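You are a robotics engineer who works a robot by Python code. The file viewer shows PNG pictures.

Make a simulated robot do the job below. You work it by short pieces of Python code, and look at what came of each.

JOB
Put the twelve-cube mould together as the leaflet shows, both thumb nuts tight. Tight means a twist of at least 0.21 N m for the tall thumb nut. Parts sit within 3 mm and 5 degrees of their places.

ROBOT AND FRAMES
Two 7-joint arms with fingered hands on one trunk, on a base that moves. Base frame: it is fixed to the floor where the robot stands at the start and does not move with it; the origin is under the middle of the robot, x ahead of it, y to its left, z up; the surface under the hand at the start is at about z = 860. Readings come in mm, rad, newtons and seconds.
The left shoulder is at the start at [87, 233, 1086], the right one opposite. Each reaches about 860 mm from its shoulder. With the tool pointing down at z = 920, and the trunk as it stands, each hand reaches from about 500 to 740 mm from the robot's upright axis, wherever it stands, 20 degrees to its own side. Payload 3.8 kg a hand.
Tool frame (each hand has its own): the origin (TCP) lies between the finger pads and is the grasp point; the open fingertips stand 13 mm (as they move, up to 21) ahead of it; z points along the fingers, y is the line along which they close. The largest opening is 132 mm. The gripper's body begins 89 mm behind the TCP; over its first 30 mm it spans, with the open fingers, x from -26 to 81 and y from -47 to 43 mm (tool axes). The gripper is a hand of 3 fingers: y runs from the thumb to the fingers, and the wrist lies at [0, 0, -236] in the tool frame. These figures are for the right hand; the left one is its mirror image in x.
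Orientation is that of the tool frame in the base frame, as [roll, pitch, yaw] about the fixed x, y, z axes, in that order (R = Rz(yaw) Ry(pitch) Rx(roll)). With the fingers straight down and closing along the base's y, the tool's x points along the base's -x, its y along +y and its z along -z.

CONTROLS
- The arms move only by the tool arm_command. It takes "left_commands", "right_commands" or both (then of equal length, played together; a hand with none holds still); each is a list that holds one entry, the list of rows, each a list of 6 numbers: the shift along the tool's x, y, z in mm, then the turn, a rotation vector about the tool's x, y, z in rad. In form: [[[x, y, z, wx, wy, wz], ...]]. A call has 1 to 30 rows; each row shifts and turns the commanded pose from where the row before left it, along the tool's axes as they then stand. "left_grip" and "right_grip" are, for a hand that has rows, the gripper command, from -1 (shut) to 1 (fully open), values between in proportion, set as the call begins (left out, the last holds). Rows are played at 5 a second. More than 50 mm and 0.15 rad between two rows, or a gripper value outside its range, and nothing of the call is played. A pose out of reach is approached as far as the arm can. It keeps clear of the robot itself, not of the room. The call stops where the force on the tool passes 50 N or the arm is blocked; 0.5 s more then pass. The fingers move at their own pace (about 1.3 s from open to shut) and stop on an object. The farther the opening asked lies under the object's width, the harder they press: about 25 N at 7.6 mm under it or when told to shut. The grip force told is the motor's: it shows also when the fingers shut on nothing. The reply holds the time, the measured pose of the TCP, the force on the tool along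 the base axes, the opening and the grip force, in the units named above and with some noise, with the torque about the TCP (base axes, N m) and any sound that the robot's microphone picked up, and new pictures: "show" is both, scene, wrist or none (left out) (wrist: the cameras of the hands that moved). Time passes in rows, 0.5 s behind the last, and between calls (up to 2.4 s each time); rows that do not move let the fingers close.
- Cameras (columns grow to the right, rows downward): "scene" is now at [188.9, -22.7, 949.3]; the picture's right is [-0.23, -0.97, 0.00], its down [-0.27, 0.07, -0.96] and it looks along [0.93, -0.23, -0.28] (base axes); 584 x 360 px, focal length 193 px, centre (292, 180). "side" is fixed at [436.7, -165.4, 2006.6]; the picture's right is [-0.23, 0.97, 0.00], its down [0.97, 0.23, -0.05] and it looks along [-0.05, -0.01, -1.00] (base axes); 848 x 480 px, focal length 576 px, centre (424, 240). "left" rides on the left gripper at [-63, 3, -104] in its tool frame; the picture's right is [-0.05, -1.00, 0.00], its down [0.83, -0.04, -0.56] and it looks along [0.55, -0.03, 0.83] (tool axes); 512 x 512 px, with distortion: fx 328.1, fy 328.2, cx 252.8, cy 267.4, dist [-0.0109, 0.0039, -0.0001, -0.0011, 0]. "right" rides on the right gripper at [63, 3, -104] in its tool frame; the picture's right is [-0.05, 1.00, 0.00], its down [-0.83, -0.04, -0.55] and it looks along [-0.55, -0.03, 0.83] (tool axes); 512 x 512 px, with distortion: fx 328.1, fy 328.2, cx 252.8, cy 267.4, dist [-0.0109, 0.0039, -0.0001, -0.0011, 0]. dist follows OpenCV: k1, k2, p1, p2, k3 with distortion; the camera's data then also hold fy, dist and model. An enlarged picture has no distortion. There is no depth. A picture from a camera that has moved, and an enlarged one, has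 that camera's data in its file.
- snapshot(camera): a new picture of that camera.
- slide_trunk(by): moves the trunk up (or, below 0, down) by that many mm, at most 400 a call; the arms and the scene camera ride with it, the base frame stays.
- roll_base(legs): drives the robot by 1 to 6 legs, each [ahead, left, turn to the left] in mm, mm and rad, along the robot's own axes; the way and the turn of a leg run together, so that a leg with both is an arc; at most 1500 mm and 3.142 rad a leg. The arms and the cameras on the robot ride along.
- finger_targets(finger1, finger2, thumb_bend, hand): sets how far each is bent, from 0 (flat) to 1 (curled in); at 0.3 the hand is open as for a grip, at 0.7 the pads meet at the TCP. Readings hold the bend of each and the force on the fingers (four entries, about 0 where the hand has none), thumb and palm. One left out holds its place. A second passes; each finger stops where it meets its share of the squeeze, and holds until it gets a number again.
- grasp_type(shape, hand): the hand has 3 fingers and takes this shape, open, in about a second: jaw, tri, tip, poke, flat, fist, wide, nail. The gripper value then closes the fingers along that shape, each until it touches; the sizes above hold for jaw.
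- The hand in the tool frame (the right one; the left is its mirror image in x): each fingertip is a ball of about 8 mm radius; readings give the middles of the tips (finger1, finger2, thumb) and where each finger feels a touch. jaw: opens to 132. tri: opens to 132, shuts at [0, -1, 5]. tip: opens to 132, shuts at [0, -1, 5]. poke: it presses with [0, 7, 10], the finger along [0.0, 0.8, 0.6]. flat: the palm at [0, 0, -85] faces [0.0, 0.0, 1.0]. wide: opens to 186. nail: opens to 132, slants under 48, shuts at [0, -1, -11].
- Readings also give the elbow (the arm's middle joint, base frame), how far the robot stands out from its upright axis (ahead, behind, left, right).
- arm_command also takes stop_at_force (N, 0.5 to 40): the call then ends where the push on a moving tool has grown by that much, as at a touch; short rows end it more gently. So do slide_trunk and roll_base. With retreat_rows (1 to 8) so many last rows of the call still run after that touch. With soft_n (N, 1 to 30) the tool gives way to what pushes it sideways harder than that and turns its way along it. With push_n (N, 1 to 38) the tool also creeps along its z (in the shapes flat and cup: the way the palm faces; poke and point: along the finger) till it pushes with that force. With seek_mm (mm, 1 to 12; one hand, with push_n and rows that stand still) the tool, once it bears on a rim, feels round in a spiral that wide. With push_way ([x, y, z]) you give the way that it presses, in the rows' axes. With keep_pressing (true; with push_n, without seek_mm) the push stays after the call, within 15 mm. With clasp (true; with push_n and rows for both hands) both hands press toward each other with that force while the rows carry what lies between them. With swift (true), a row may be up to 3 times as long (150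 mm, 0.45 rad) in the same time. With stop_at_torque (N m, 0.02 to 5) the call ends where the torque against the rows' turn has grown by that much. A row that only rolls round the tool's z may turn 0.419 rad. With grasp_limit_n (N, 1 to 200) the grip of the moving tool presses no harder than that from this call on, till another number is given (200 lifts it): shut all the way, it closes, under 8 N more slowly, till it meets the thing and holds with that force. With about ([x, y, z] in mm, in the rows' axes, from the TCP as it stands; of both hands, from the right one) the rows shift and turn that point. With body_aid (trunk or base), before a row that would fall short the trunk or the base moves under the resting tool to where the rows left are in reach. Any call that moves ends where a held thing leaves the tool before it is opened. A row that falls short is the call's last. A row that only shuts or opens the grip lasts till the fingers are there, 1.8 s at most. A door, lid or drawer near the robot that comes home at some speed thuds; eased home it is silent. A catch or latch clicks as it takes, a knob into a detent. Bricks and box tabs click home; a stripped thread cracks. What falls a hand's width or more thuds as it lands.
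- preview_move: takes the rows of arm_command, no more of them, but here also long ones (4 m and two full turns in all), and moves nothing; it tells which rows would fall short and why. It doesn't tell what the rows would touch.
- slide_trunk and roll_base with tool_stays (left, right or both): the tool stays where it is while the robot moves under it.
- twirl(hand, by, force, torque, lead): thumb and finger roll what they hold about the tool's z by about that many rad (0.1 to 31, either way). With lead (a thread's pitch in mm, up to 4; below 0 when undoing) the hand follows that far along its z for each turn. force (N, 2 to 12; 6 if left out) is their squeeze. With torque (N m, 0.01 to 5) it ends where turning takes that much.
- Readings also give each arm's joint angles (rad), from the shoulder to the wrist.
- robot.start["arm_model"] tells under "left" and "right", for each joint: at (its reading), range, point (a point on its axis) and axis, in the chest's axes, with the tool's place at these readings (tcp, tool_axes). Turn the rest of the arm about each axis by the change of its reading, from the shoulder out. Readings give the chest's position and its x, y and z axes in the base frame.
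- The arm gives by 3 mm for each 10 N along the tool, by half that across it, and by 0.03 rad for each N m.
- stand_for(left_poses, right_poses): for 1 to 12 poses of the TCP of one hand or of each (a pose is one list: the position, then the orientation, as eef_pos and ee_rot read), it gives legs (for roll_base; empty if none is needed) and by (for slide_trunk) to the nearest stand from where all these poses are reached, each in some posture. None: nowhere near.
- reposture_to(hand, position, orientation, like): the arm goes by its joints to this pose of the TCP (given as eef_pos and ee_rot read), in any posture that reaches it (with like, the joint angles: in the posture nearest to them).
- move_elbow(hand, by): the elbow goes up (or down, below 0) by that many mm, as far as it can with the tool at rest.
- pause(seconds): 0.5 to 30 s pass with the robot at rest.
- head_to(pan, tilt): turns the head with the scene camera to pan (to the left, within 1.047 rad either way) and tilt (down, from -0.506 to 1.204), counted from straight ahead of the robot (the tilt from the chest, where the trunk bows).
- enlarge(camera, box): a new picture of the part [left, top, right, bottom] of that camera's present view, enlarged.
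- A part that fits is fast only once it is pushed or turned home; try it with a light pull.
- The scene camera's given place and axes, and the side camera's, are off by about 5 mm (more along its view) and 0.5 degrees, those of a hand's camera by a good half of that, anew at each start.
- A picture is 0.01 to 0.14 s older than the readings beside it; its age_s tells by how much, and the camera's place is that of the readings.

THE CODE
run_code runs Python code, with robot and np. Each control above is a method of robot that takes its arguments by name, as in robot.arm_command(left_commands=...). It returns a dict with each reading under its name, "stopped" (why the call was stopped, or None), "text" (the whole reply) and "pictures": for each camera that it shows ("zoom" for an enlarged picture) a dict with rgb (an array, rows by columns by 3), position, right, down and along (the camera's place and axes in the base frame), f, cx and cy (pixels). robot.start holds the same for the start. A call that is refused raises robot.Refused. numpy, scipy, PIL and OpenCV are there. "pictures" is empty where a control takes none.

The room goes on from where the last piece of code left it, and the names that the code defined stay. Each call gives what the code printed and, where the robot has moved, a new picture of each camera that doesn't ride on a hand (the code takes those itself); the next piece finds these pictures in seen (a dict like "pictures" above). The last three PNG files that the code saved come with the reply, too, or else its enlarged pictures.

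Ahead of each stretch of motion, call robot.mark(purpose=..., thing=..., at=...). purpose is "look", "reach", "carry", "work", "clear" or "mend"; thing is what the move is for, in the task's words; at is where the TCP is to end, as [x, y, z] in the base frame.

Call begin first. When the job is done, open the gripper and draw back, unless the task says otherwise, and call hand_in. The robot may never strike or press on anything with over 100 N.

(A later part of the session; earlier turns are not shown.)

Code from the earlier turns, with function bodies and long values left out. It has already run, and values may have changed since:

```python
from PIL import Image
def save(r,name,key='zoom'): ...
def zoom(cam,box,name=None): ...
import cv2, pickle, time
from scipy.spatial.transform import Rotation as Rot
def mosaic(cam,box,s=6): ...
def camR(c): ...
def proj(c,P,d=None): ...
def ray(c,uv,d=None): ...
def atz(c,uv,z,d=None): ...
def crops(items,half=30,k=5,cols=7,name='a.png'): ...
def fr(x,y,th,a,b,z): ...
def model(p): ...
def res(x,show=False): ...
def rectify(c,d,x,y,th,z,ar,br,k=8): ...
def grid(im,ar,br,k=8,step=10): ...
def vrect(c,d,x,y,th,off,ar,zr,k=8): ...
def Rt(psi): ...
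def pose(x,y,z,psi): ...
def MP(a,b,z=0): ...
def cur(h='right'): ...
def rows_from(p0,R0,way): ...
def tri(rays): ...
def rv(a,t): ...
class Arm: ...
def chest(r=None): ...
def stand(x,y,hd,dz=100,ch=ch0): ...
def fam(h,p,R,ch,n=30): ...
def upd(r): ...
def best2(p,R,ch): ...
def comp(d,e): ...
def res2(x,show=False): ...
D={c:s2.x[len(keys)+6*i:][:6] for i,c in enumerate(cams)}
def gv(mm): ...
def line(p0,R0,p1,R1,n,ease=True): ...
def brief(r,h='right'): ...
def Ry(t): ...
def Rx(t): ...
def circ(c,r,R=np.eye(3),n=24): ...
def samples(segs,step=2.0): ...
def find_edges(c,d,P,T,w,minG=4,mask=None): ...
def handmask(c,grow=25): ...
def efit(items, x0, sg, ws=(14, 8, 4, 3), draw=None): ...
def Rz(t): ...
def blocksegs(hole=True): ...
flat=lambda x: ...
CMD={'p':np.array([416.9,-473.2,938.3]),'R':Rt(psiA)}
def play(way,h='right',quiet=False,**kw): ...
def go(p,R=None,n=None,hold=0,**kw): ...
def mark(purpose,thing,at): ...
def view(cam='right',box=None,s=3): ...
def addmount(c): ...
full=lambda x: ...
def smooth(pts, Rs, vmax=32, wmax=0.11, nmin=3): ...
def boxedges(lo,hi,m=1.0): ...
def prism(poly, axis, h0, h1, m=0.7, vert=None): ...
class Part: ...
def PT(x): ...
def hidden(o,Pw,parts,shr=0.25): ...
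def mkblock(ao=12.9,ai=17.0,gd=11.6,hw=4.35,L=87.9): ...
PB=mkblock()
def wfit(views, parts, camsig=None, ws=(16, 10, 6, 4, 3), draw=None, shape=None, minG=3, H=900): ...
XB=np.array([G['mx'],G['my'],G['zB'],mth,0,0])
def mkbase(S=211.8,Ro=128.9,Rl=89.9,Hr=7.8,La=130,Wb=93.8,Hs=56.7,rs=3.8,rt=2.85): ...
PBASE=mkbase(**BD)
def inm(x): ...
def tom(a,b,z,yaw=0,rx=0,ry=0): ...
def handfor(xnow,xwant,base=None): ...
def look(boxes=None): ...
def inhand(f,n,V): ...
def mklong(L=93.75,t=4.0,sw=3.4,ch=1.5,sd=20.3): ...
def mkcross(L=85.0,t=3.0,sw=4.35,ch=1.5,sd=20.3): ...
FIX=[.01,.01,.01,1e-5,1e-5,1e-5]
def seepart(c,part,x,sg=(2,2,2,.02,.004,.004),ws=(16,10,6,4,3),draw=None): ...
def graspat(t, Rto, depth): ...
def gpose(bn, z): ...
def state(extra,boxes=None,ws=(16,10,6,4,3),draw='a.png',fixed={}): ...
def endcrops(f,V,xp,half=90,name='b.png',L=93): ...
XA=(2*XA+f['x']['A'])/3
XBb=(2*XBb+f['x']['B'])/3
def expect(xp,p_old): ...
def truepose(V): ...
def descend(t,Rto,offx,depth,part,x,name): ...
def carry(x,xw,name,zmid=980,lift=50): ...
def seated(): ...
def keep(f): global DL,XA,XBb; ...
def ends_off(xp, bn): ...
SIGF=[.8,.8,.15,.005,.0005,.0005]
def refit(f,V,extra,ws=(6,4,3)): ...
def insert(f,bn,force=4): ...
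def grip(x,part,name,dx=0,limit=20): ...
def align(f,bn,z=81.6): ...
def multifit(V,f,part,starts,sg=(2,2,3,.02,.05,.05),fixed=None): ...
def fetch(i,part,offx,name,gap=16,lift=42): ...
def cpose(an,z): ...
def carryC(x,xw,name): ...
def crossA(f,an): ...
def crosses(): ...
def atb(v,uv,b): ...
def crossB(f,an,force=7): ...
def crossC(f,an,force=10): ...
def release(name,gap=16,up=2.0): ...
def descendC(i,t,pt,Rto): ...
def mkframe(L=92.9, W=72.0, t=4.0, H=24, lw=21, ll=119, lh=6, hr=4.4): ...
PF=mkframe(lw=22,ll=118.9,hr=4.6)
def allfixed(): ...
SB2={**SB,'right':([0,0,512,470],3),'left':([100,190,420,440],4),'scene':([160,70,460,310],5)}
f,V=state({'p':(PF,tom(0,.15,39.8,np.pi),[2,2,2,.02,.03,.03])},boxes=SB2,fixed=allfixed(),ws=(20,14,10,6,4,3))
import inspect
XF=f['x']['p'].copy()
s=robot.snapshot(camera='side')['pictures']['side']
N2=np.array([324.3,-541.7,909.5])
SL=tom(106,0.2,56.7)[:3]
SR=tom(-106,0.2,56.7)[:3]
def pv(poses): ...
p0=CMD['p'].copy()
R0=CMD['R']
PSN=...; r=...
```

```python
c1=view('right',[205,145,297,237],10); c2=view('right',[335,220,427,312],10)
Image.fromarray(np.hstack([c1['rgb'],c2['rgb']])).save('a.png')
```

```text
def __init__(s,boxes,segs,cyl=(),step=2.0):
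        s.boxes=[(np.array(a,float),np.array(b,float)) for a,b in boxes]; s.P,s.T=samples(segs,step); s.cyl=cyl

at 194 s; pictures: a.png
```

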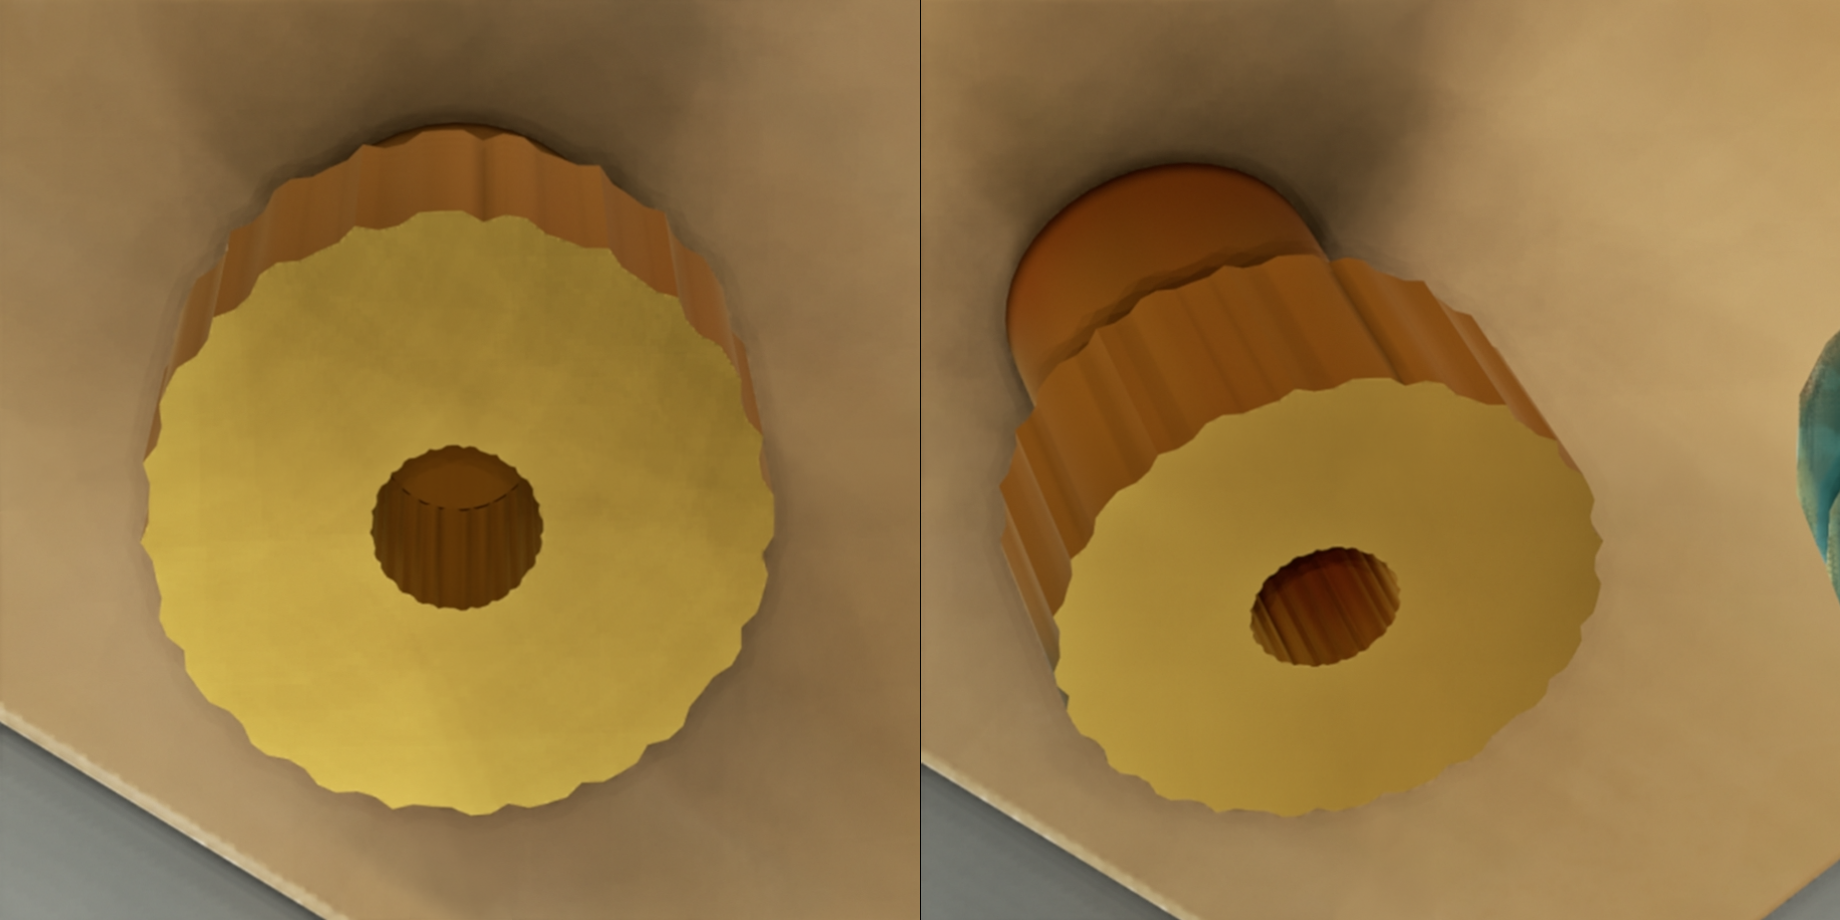

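```python
from scipy.optimize import least_squares
dR=D['right']
def cfit(c,uv,z):
    P=np.array([atz(c,u,z,dR) for u in uv]); 
    o=least_squares(lambda x:np.linalg.norm(P[:,:2]-x[:2],axis=1)-x[2],[*P[:,:2].mean(0),10],loss='soft_l1',f_scale=.2); return o.x,np.std(o.fun)
def outl(c):
    hsv=cv2.cvtColor(c['rgb'],cv2.COLOR_RGB2HSV); m=((hsv[...,0]>=20)&(hsv[...,0]<=32)&(hsv[...,1]>135)).astype(np.uint8)
    m=cv2.morphologyEx(m,cv2.MORPH_OPEN,np.ones((5,5))); cs,h=cv2.findContours(m,cv2.RETR_CCOMP,cv2.CHAIN_APPROX_NONE)
    cs=sorted(cs,key=cv2.contourArea)[::-1]; return [k[::6,0]+.5 for k in cs[:2]]
for c in (c1,c2):
    o,i=outl(c)
    for z in (908,909.5,911): print(z,cfit(c,o,z),cfit(c,i,z))
print('hub n1',cfit(c2,[(87,320),(92,275),(125,225),(180,185),(250,163),(310,172),(360,200)],872.8))
print('hub n2',[atz(c1,u,872.8,dR) for u in [(455,124)]])
for z in (892,893.5,895): print('head low edge',z,cfit(c1,[(232,235),(280,185),(365,145),(445,128),(520,137),(598,167),(662,213)],z))
z6=zoom('scene',[335,70,415,125],'b')
```

```text
908 (array([ 322.2901, -542.1587,   15.8432]), np.float64(0.19365263268490457)) (array([ 322.3532, -542.1069,    4.3459]), np.float64(0.0520546257353427))
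909.5 (array([ 322.8289, -541.9135,   15.6932]), np.float64(0.19181287688288085)) (array([ 322.8914, -541.8623,    4.3048]), np.float64(0.05156180675855736))
911 (array([ 323.3678, -541.6682,   15.5432]), np.float64(0.18997327305912182)) (array([ 323.4296, -541.6177,    4.2636]), np.float64(0.05106898975577361))
908 (array([ 306.2837, -630.9031,   15.4527]), np.float64(0.6473028984882699)) (array([ 306.8165, -631.3274,    4.4203]), np.float64(0.05135448071679086))
909.5 (array([ 306.9737, -629.8178,   15.3063]), np.float64(0.6411399899636183)) (array([ 307.5018, -630.2382,    4.3785]), np.float64(0.050868337757165684))
911 (array([ 307.6637, -628.7325,   15.1599]), np.float64(0.6349770813450001)) (array([ 308.1871, -629.149 ,    4.3366]), np.float64(0.050382194893722025))
hub n1 (array([ 307.3301, -630.3207,   10.1604]), np.float64(0.07519177032270073))
hub n2 [array([ 332.049 , -537.3461,  872.8   ])]
head low edge 892 (array([ 322.2428, -542.0686,   15.7339]), np.float64(0.06481047020282248))
head low edge 893.5 (array([ 322.7326, -541.8467,   15.5987]), np.float64(0.0642528529134282))
head low edge 895 (array([ 323.2224, -541.6248,   15.4634]), np.float64(0.06369525051839306))
at 194 s; pictures: b.png
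```

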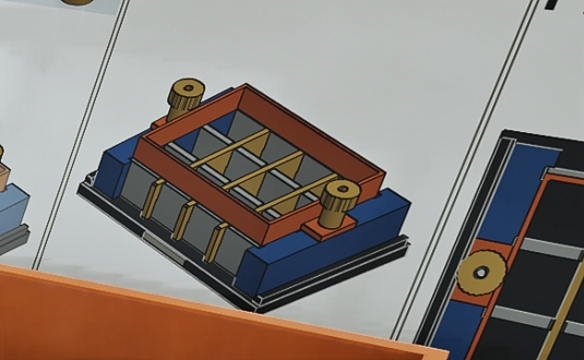

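```python
HN=36.5
PN=Part([((-11,-11,21),(11,11,HN)),((-7,-7,0),(7,7,21))],circ((0,0,HN),15.68,n=48)+circ((0,0,HN),4.3),cyl=[(0,0,10.16,1,20),(0,0,15.8,22,35.5)],step=1.0)
N2=np.array([322.85,-541.9,909.3]); N1=np.array([307.35,-630.3,909.3])
V={'right':view('right',[150,100,350,300],4)}; addmount(V['right']); pt,Rtt=truepose(V); print(pt,Rot.from_matrix(Rtt@Rt(PSN).T).as_rotvec())
tg=N2+[0,0,-1.8]-Rt(PSN)@[0,0.7,0]
CMD['p'],CMD['R']=pt,Rtt
mark('reach','thumb nut',tg)
r=go(tg,Rt(PSN),n=5,right_grip=gv(50))
c=view('right',[130,160,380,400],4); addmount(c); pt,Rtt=truepose({'right':c}); print('true',pt,pt-tg,Rot.from_matrix(Rtt@Rt(PSN).T).as_rotvec())
x,t,R,pt,Rtt=seepart(c,PN,np.r_[N2-[0,0,HN],0,0,0],sg=(1,1,.3,1e-5,1e-4,1e-4),draw='a.png')
```

```text
[ 323.2306 -543.0449  962.2057] [-0.0038 -0.0014 -0.0007]
t 195.6 stop: None | pos [322.8, -538.1, 906.9] rot [3.138, 0.001, 0.488] F [0.6, -0.5, -0.1] T [0.0, -0.01, -0.01] gap 62.6 gf 0.1
   q [0.998, 2.049, -1.276, 2.33, -1.515, 1.014, -1.293] elb [118.8, -693.5, 1300.5] tips [[12.0, 34.9, 4.9], [-12.1, 35.1, 5.1], [0.1, -44.2, 3.7]] ff [0.0, 0.1, 0.0, 0.1, 0.1, 0.1]
   > right joints allow a turn about the tool's z of: [4.189, -1.571]
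   err [ 0.28  3.18 -0.6 ] [-0.0036 -0.0008  0.0004]
true [ 321.8191 -540.1096  907.4112] [-0.703   1.172  -0.0888] [-0.0042 -0.0014 -0.0014]
part [ 322.5089 -542.4387  872.8054    0.       -0.       -0.    ] {'right:p': (87, 135)} in tool [-0.45  2.23 34.62] tool [ 321.82 -540.11  907.41]
at 196 s; pictures: scene, side, a.png
```

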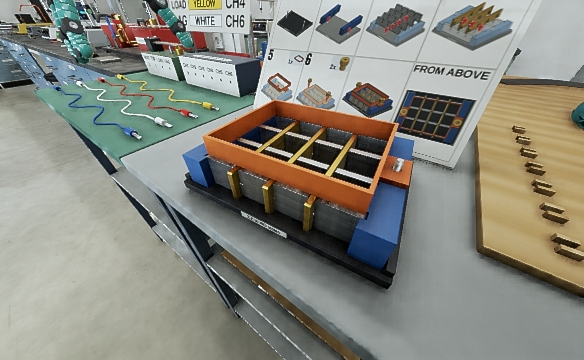

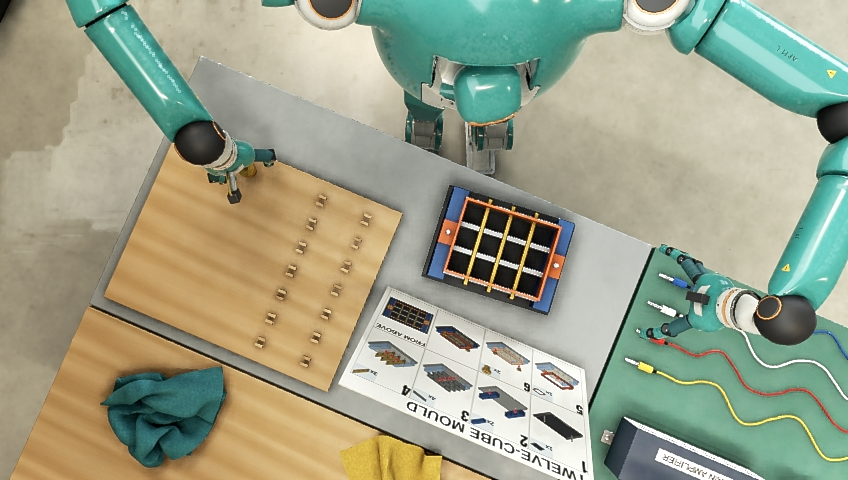

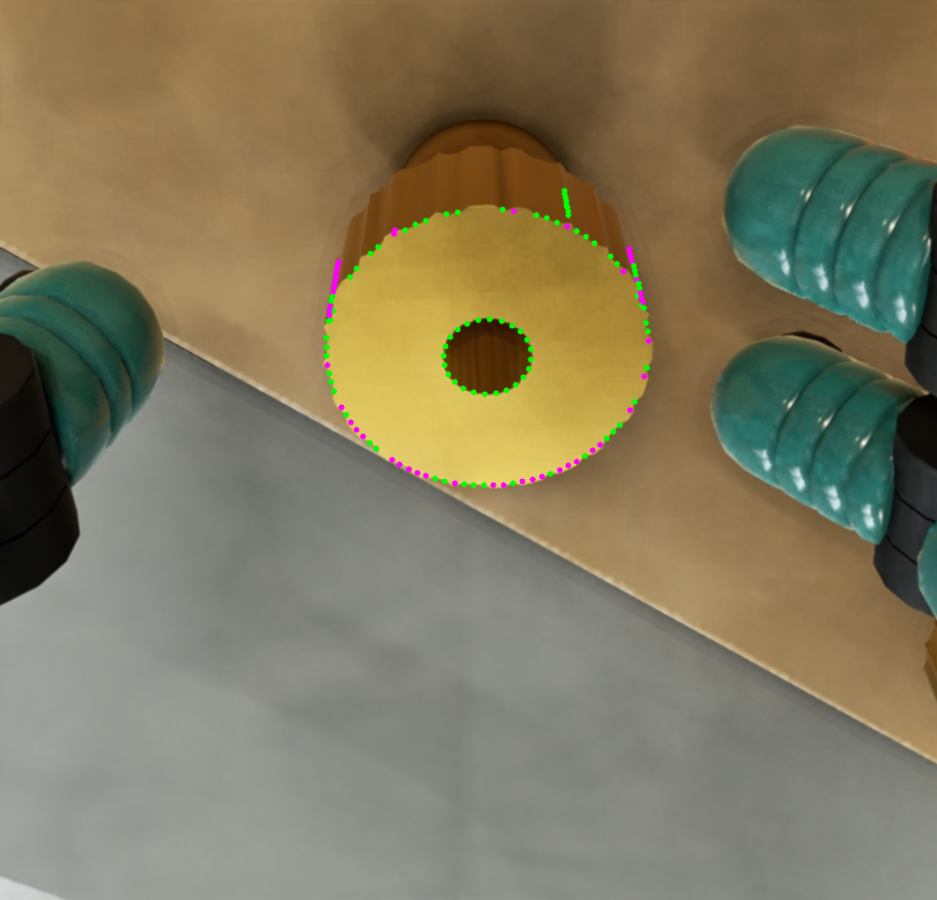

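```python
p=CMD['p']+CMD['R']@[-0.4,1.3,0]
r=play([(p,CMD['R'])]*3,right_grip=-1,grasp_limit_n=20)
c=view('right',[130,160,380,400],4); addmount(c)
x,t,R,pt,Rtt=seepart(c,PN,x,sg=(1.5,1.5,.3,1e-5,1e-2,1e-2),draw='a.png')
```

```text
t 196.9 stop: None | pos [323.2, -541.0, 907.1] rot [3.138, 0.001, 0.488] F [0.8, -0.8, -0.1] T [-0.02, -0.03, -0.03] gap 28.2 gf 0.2
   q [0.997, 2.053, -1.276, 2.327, -1.513, 1.012, -1.3] elb [118.5, -692.9, 1299.0] tips [[12.0, 18.6, 5.1], [-12.1, 19.1, 4.5], [0.7, -24.9, 3.8]] ff [0.7, 0.4, 0.1, 0.0, 0.2, 0.0]
   > left_mean force: [0.2, -0.02, 0.29]
   > right_mean force: [0.25, 0.01, 0.0]
   > right_touch: [[6.9, 13.5, 5.2], [-8.3, 11.9, 5.1], -]
   > right joints allow a turn about the tool's z of: [4.189, -1.571]
   err [ 0.42  1.62 -0.4 ] [-0.0036 -0.0008  0.0004]
part [ 322.6805 -541.1278  872.7785    0.       -0.0087   -0.0031] {'right:p': (74, 102)} in tool [-0.4  -0.7  34.73] tool [ 323.37 -541.41  907.51]
at 197 s; pictures: scene, side, a.png
```

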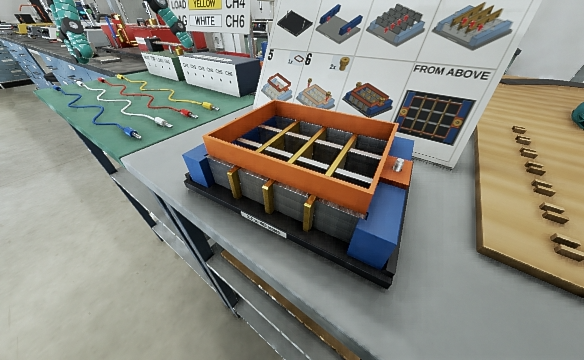

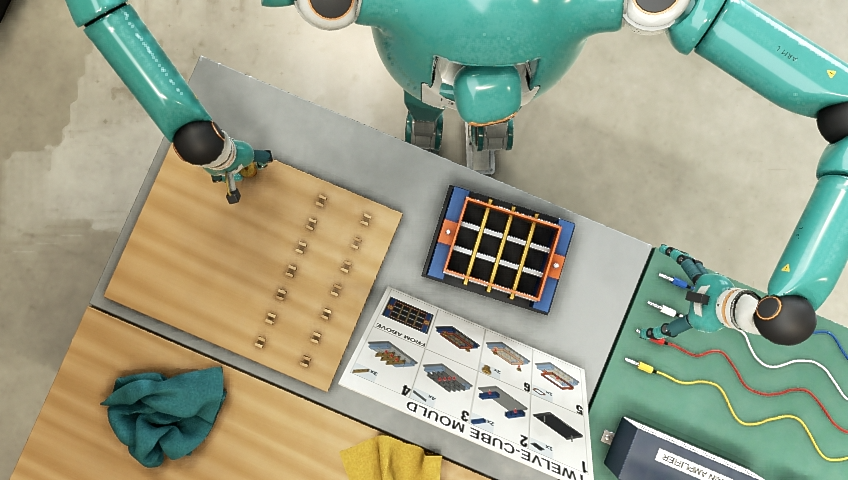

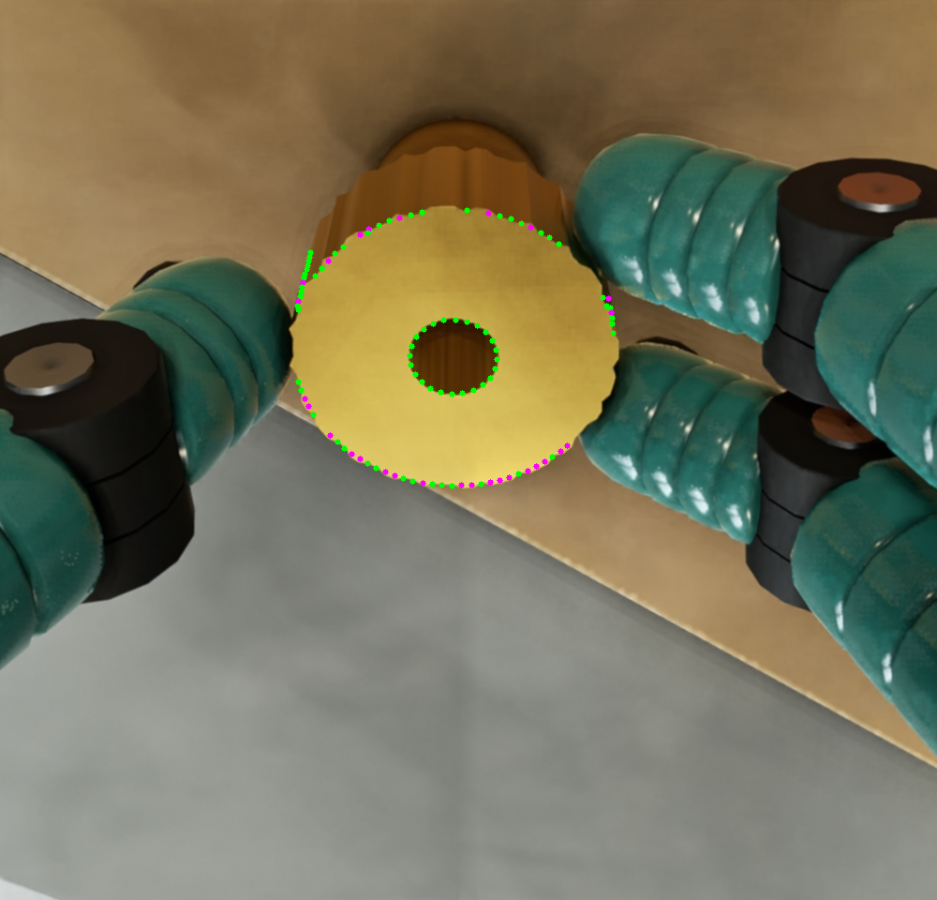

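```python
r=play([(CMD['p'],CMD['R'])]*1,right_grip=-1)
if r['right_gripper_force']>12:
    PSS=7.55; p0=CMD['p'].copy(); hov=SL+[0,0,34.7+26]
    mark('carry','thumb nut',hov)
    w=smooth([p0,p0+[0,0,35],[335,-470,1000],[355,-230,1030],[371,20,1022],hov],[CMD['R'],CMD['R'],Rt(5.6),Rt(6.5),Rt(7.35),Rt(PSS)],vmax=38,wmax=0.128)
    print(len(w)); r=play(w)
```

```text
t 197.6 stop: None | pos [323.2, -540.8, 906.7] rot [3.138, 0.001, 0.488] F [-0.4, 0.1, 1.4] T [-0.03, -0.01, 0.0] gap 25.6 gf 13.4
   q [0.997, 2.051, -1.276, 2.327, -1.513, 1.011, -1.299] elb [118.5, -692.9, 1299.0] tips [[11.9, 17.3, 5.0], [-11.8, 17.6, 5.6], [-0.8, -21.6, 2.5]] ff [5.9, 6.7, 0.0, 0.0, 11.9, 0.1]
   > left_mean force: [-0.15, 0.14, 0.0]
   > right_mean force: [-0.11, -0.05, -0.08]
   > right_touch: [[8.3, 13.4, 4.5], [-9.6, 11.5, 5.5], [1.8, -15.9, 3.8]]
   > right joints allow a turn about the tool's z of: [4.189, -1.571]
   err [ 0.42  1.82 -0.8 ] [-0.0036 -0.0008  0.0004]
20
t 202.0 stop: None | pos [373.7, 77.5, 993.1] rot [-3.14, -0.008, 2.839] F [0.1, 0.1, -1.4] T [0.0, 0.01, 0.01] gap 24.0 gf 20.1
   q [1.831, 0.099, -1.19, 1.08, -1.573, 1.646, -2.861] elb [339.4, -219.9, 1206.7] tips [[11.4, 16.8, 4.9], [-12.5, 16.8, 5.9], [-0.8, -21.6, 2.5]] ff [8.4, 9.7, 0.1, 0.0, 16.7, 0.0]
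   > right_touch: [[9.1, 12.9, 5.6], [-9.3, 12.1, 5.3], [1.2, -16.4, 4.1]]
   > right joints allow a turn about the tool's z of: [5.76, 0.0]
   err [-0.    2.16 -0.99] [0.0009 0.0081 0.0014]
at 202 s; pictures: scene, side
```

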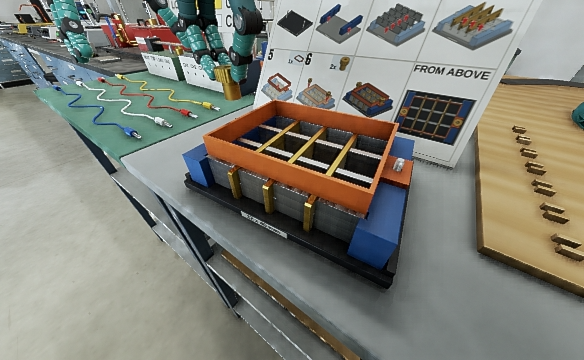

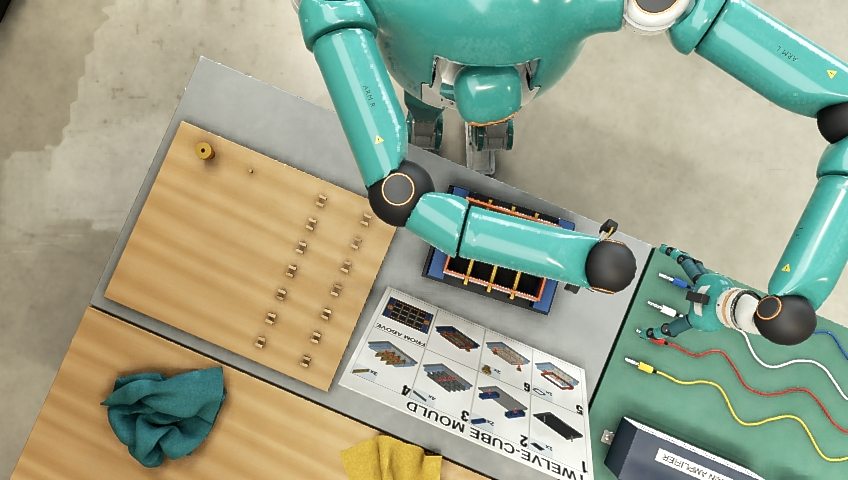

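```python
SBN={'side':None,'right':([0,0,512,470],3),'left':([100,150,420,440],4),'scene':([160,40,460,310],5)}
def fixedF(): return {**allfixed(),'F':(PF,XF,[.3,.3,.2,.003,.002,.002])}
p,R=cur(); x0=np.r_[p+R@[-0.4,0.5,34.7],0,0,0]
f,V=state({'p':(PN,x0,[1.5,1.5,1.5,1e-5,.03,.03])},boxes=SBN,fixed=fixedF())
t,Rn,pt,Rtt=inhand(f,'p',V); print('in tool',t.round(2),Rn[:,2].round(4),'tool',pt.round(2))
Image.fromarray(V['left']['rgb']).save('b.png'); Image.fromarray(V['right']['rgb']).save('c.png')
```

```text
A [-105.9107    0.5553   40.0745    0.0054   -0.0007   -0.0017] 
B [106.2498   0.1906  39.9596   3.1389   0.0007   0.0007] 
L-72 [  0.4111 -71.2432  39.6996   0.0007  -0.003   -0.0006] 
L-24 [ -0.2229 -23.2635  39.6683   0.0003  -0.0027  -0.0008] 
L24 [ 0.2518 24.6878 39.6214 -0.0001 -0.0034 -0.0001] 
L72 [-0.3145 72.6014 39.4413 -0.0001 -0.0001 -0.0004] 
C46 [45.8577  0.8387 39.568   1.5717 -0.0016  0.0019] 
C0 [ 0.0127  0.6294 39.557   1.5736  0.0019  0.0008] 
C-46 [-45.9673   0.8035  39.5903   1.5731   0.0046   0.0004] 
F [-0.2273  0.0774 39.8468  3.1385 -0.0002 -0.0002] 
p [107.1958   0.7972  82.8377  -1.4939  -0.0065  -0.0182] [0.1599 0.2535 0.1195 0.     0.0071 0.0045]
{'right:p': (58, 78), 'left:p': (40, 64), 'scene:p': (52, 56)}
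in tool [-0.6  -0.4  33.94] [ 0.0242  0.0003 -0.9997] tool [372.9   77.1  993.47]
at 202 s; pictures: b.png, c.png
```

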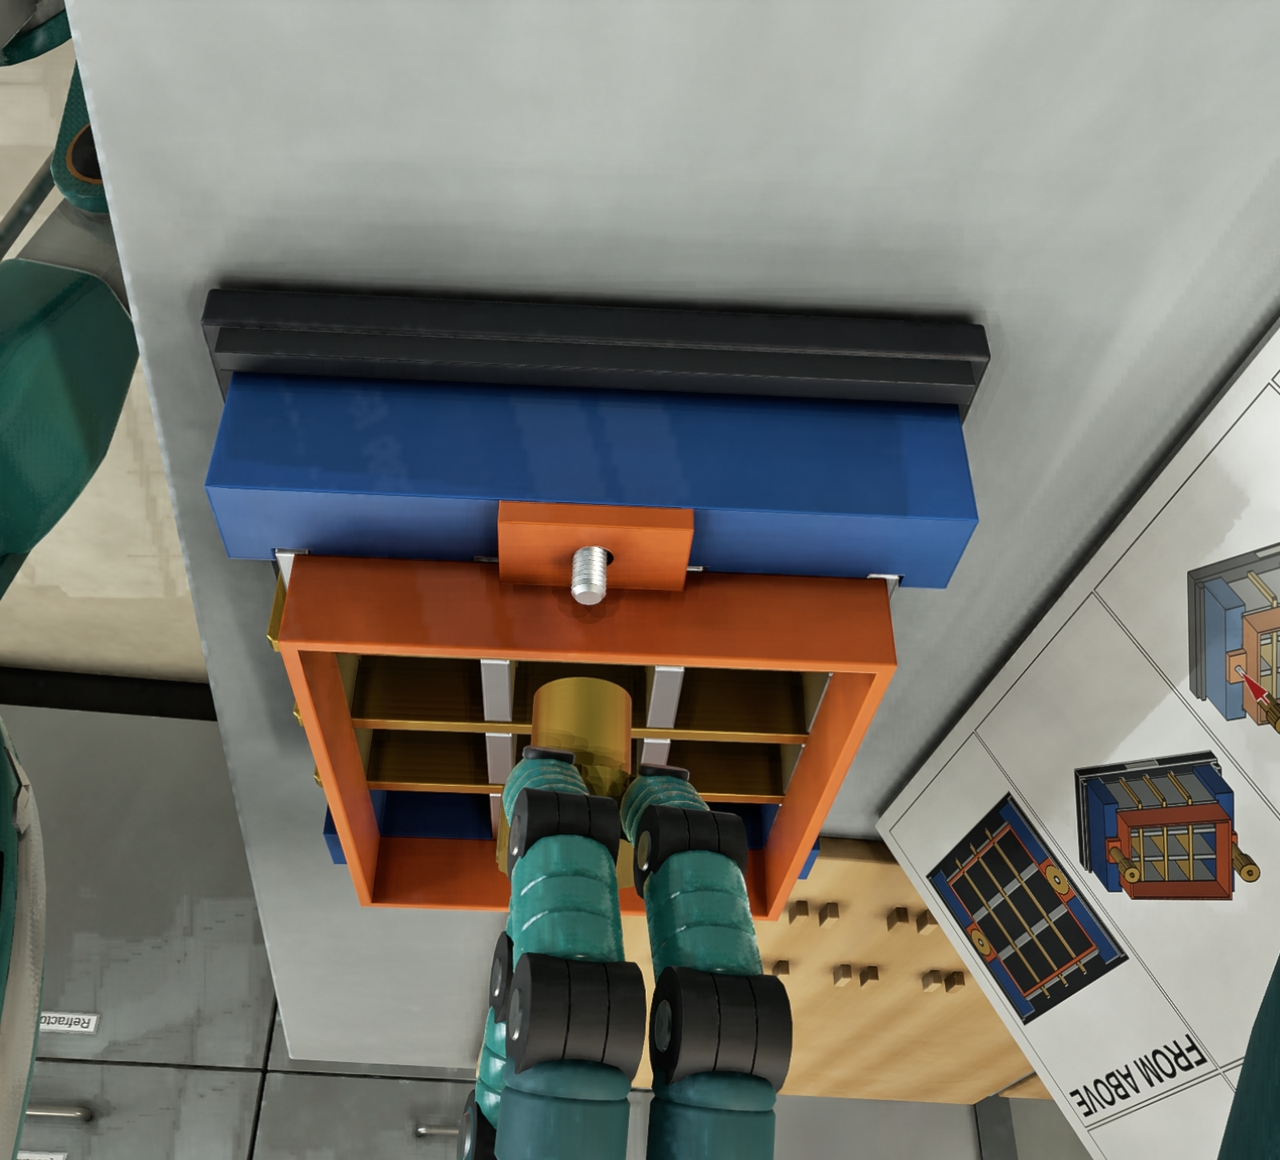

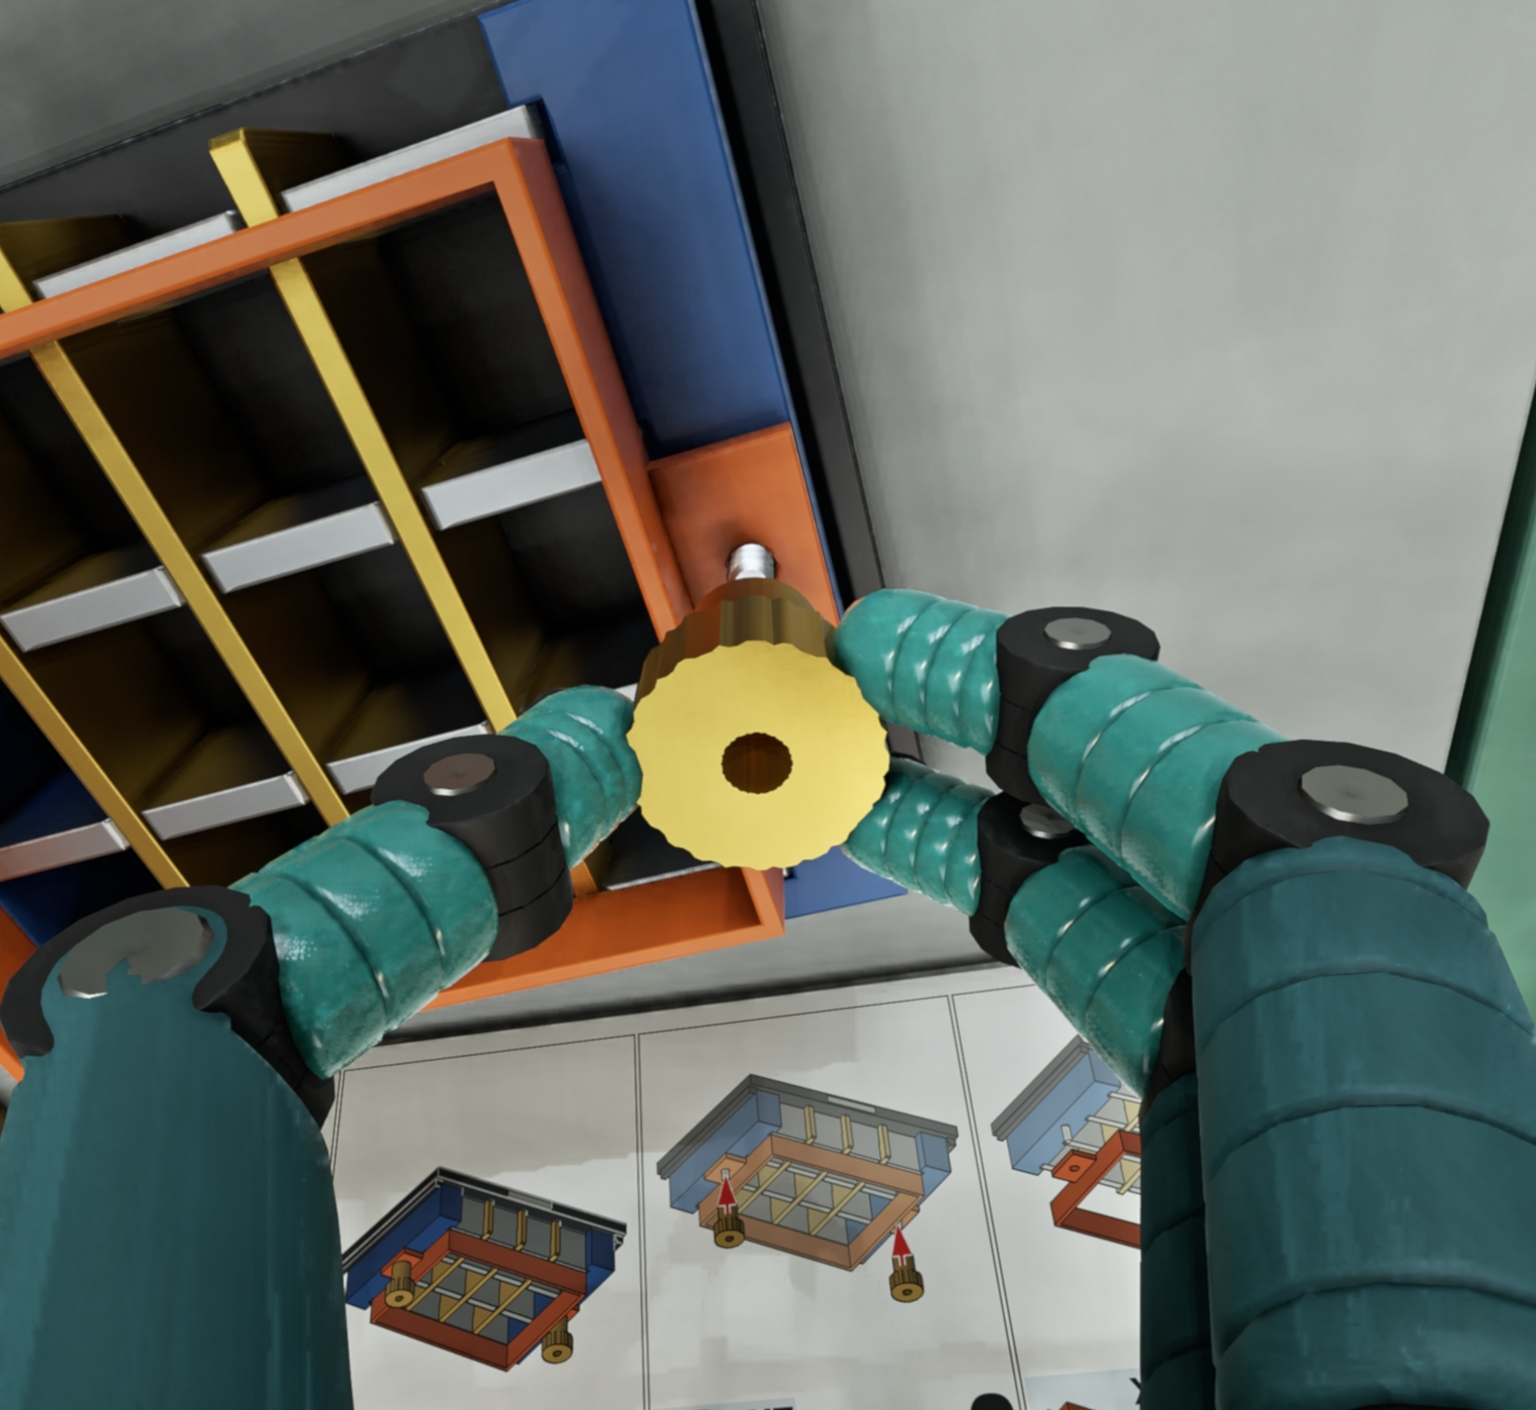

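```python
class Round(Part):
    def pts(s,o):
        P,T=Part.pts(s,o); P=[P];T=[T]
        for r,z in s.rings:
            d=np.hypot(o[0],o[1]); a=np.arctan2(o[1],o[0]); b=np.arccos(min(r/d,1))*0.95; t=np.linspace(a-b,a+b,int(2*b*r)+2)
            P.append(np.c_[r*np.cos(t),r*np.sin(t),z+0*t]); T.append(np.c_[-np.sin(t),np.cos(t),0*t])
        return np.vstack(P),np.vstack(T)
PN=Round([((-11.1,-11.1,21),(11.1,11.1,HN)),((-14.4,-6,21),(14.4,6,HN)),((-6,-14.4,21),(6,14.4,HN)),((-7.1,-7.1,0),(7.1,7.1,21))],circ((0,0,HN),15.68,n=48)+circ((0,0,HN),4.3),cyl=[(0,0,10.16,1,20),(0,0,15.8,22,35.5)],step=1.0); PN.rings=[(10.16,0),(15.68,21)]
PS=Round([],circ((0,0,0),3.05),cyl=[(0,0,4.0,-9.5,-1.5)],step=1.0); PS.rings=[]
def nutstate(x0,a,sg=[1.5,1.5,1.5,1e-5,.03,.03],ws=(12,8,6,4,3),stud=True,boxes=None):
    ex={'p':(PN,x0,sg)}
    if stud: ex['s']=(PS,np.r_[tom(a,0.2,56.7)[:3],0,0,0],[.4,.4,.2,1e-5,1e-4,1e-4])
    V=look({**SBN,**(boxes or {})}); parts={'base':(PBASE,XB,None),'A':(PB,XA,SIGF),'B':(PB,XBb,SIGF),**fixedF(),**ex}
    f=wfit(V,parts,ws=ws,draw='a.png',H=800)
    for n in ['F']+list(ex): print(n,inm(f['x'][n]).round(4),f['sd'][n].round(4) if n in ex else '')
    print({k:v for k,v in f['st'].items() if k.split(':')[1] in ex})
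    if 'right' in V:
        t,Rn,pt,Rtt=inhand(f,'p',V); print('in tool',t.round(2),Rn[:,2].round(4),'tool',pt.round(2),'tool z',Rtt[:,2].round(4))
    return f,V
f,V=nutstate(f['x']['p'],106)
xn=f['x']['p']; xs=f['x']['s']
pt,Rtt=truepose(V); CMD['p'],CMD['R']=pt,Rtt
want=np.r_[xs[:2],SL[2]+3.5,0,xn[4]*0.35,xn[5]*0.35]
p,R=handfor(xn,want); print(p-pt,Rot.from_matrix(R@Rtt.T).as_rotvec())
```

```text
F [-0.224   0.0673 39.8424  3.1384 -0.0002 -0.0003] 
p [107.1189   1.1806  82.823   -1.4939  -0.0076  -0.0084] [0.1219 0.1281 0.0881 0.     0.0037 0.0032]
s [105.8315   0.5853  56.7672  -1.4939   0.       0.    ] [0.104  0.1027 0.1127 0.     0.0001 0.0001]
{'right:p': (76, 126), 'right:s': (24, 27), 'left:p': (56, 96), 'left:s': (39, 39), 'scene:p': (70, 89), 'scene:s': (12, 14)}
in tool [-0.25 -0.57 33.93] [ 0.015   0.0042 -0.9999] tool [372.9   77.12 993.45] tool z [-0.0046  0.0008 -1.    ]
[  0.6784  -1.4957 -22.6329] [ 0.005   0.0055 -0.    ]
at 202 s; pictures: none, as the robot has not moved
```

```python
mark('carry','thumb nut',p)
r=go(p,R,n=4,hold=1)
f,V=nutstate(want,106)
```

```text
t 203.2 stop: None | pos [375.0, 75.7, 970.1] rot [3.141, -0.008, 2.835] F [0.3, 1.0, -1.0] T [-0.01, 0.02, 0.02] gap 24.0 gf 19.8
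   q [1.792, 0.099, -1.216, 1.098, -1.595, 1.611, -2.854] elb [343.7, -222.4, 1197.1] tips [[11.4, 16.8, 4.9], [-12.5, 16.8, 5.9], [-0.8, -21.6, 2.5]] ff [8.5, 9.7, 0.1, 0.0, 16.7, 0.0]
   > right_touch: [[8.6, 13.4, 5.2], [-8.9, 11.4, 4.7], [1.0, -17.0, 3.8]]
   > right joints allow a turn about the tool's z of: [5.76, 0.0]
   err [-0.38  0.4  -0.36] [-0.0046 -0.0052 -0.0048]
F [-0.2733  0.2628 39.9822  3.139   0.0004  0.0001] 
p [105.4011   0.0084  59.9524  -1.4939   0.0019   0.0019] [0.1126 0.1612 0.1055 0.     0.0052 0.0036]
s [106.2496   0.7623  56.6982  -1.4939  -0.       0.    ] [0.1376 0.3429 0.1824 0.     0.0001 0.0001]
{'right:p': (65, 107), 'left:p': (51, 83), 'left:s': (16, 23), 'scene:p': (54, 93), 'scene:s': (3, 8)}
in tool [ 1.09 -0.35 32.46] [ 0.0046 -0.0019 -1.    ] tool [375.22  74.69 969.1 ] tool z [-0.0069  0.0015 -1.    ]
at 203 s; pictures: scene, side
```

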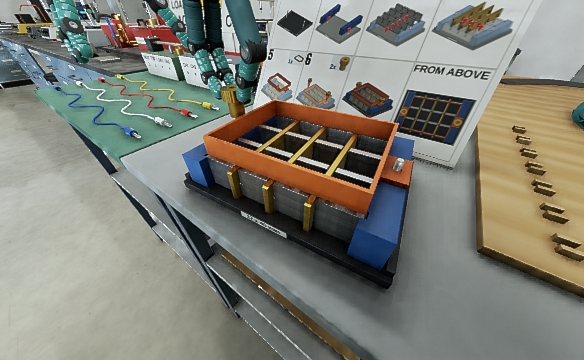

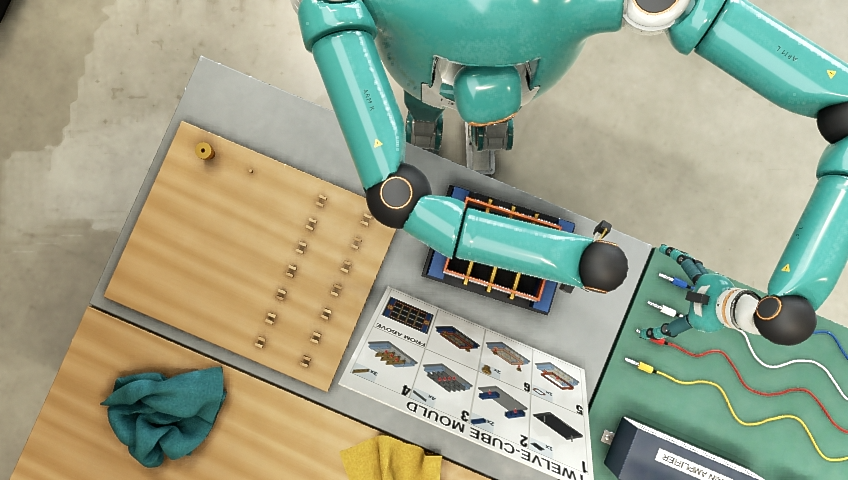

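View /tmp/a.png

```text
The path /tmp/a.png does not exist. Please provide a valid path.
```

```python
print(f['d'], f['st'])
def crop(c,d,P,w=260,k=3,pts=()):
    u=proj(c,P,d)[0]; x0,y0=int(u[0]-w/2),int(u[1]-w/2); im=cv2.resize(cv2.getRectSubPix(c['rgb'],(w,w),(x0+w/2-.5,y0+w/2-.5)),None,fx=k,fy=k,interpolation=cv2.INTER_CUBIC)
    for Q,col in pts:
        for q in proj(c,Q,d): cv2.circle(im,(int((q[0]-x0)*k),int((q[1]-y0)*k)),1,col,-1)
    return im
def shown(f,V,cams,w=(260,260,360),name='b.png'):
    out=[]
    for cam,ww in zip(cams,w):
        c=V[cam]; d=f['d'][cam]; o=ray(c,(0,0),d)[0]; L=[]
        for n,part,col in (('p',PN,(0,255,0)),('s',PS,(255,0,0))):
            if n in f['x']:
                t,R=PT(f['x'][n]); P,_=part.pts((o-t)@R); L.append((P@R.T+t,col))
        out.append(cv2.resize(crop(c,d,f['x']['p'][:3]+[0,0,14],ww,3,L),(700,700),interpolation=cv2.INTER_AREA))
    Image.fromarray(np.hstack(out)).save(name)
shown(f,V,['left','scene','right'])
```

```text
{'right': array([ 0.7171, -0.5394, -0.1102,  0.0034, -0.0028, -0.003 ]), 'left': array([0.0124, 2.8736, 2.0931, 0.0064, 0.0012, 0.0026]), 'scene': array([-2.1808,  1.7387, -4.1109, -0.0007,  0.0018,  0.0027])} {'right:base': (66, 66), 'right:A': (0, 1), 'right:B': (57, 118), 'right:L-72': (33, 39), 'right:L-24': (71, 75), 'right:L24': (14, 77), 'right:L72': (7, 21), 'right:C46': (101, 137), 'right:C0': (85, 105), 'right:C-46': (22, 47), 'right:F': (241, 291), 'right:p': (65, 107), 'left:base': (74, 97), 'left:A': (80, 90), 'left:B': (161, 182), 'left:L-72': (70, 74), 'left:L-24': (5, 7), 'left:L24': (81, 104), 'left:L72': (85, 85), 'left:C46': (68, 70), 'left:C0': (72, 74), 'left:C-46': (58, 60), 'left:F': (601, 656), 'left:p': (51, 83), 'left:s': (16, 23), 'scene:base': (195, 205), 'scene:A':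 (205, 223), 'scene:B': (180, 188), 'scene:L-72': (77, 102), 'scene:L-24': (178, 189), 'scene:L24': (164, 172), 'scene:L72': (105, 121), 'scene:C46': (156, 175), 'scene:C0': (167, 174), 'scene:C-46': (177, 181), 'scene:F': (755, 826), 'scene:p': (54, 93), 'scene:s': (3, 8)}
at 203 s; pictures: none, as the robot has not moved
```

```python
shown(f,V,['left','scene','right'],name='fit1.png')
f2,V2=nutstate(f['x']['p'],106,ws=(20,14,10,6,4,3))
shown(f2,V2,['left','scene','right'],name='fit2.png'); print(f2['d'],{k:v for k,v in f2['st'].items() if k.startswith('right')})
```

```text
F [-0.2321  0.0694 39.8667  3.1383  0.0001 -0.0002] 
p [105.2234   0.1406  59.6466  -1.4939  -0.0058  -0.0048] [0.1137 0.1179 0.0962 0.     0.0035 0.0031]
s [106.1482   0.5579  56.7066  -1.4939  -0.       0.    ] [0.1353 0.3366 0.1812 0.     0.0001 0.0001]
{'right:p': (77, 126), 'left:p': (62, 92), 'left:s': (16, 22), 'scene:p': (74, 82), 'scene:s': (4, 8)}
in tool [-0.21 -0.72 34.05] [ 0.011   0.0063 -0.9999] tool [373.85  75.19 970.39] tool z [-0.0038  0.0035 -1.    ]
{'right': array([ 0.273 , -1.312 , -1.9742,  0.0012,  0.0006, -0.0028]), 'left': array([0.4112, 2.5033, 2.2172, 0.0055, 0.0006, 0.003 ]), 'scene': array([-2.2462,  1.5116, -4.0692, -0.0016,  0.002 ,  0.003 ])} {'right:base': (5, 45), 'right:A': (2, 2), 'right:B': (89, 109), 'right:L-72': (31, 38), 'right:L-24': (68, 75), 'right:L24': (101, 116), 'right:L72': (47, 54), 'right:C46': (111, 156), 'right:C0': (98, 113), 'right:C-46': (41, 49), 'right:F': (323, 344), 'right:p': (77, 126)}
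at 203 s; pictures: none, as the robot has not moved
```

```python
Image.open('fit2.png').resize((1800,600)).save('a.png')
```

```text
at 203 s; pictures: a.png
```

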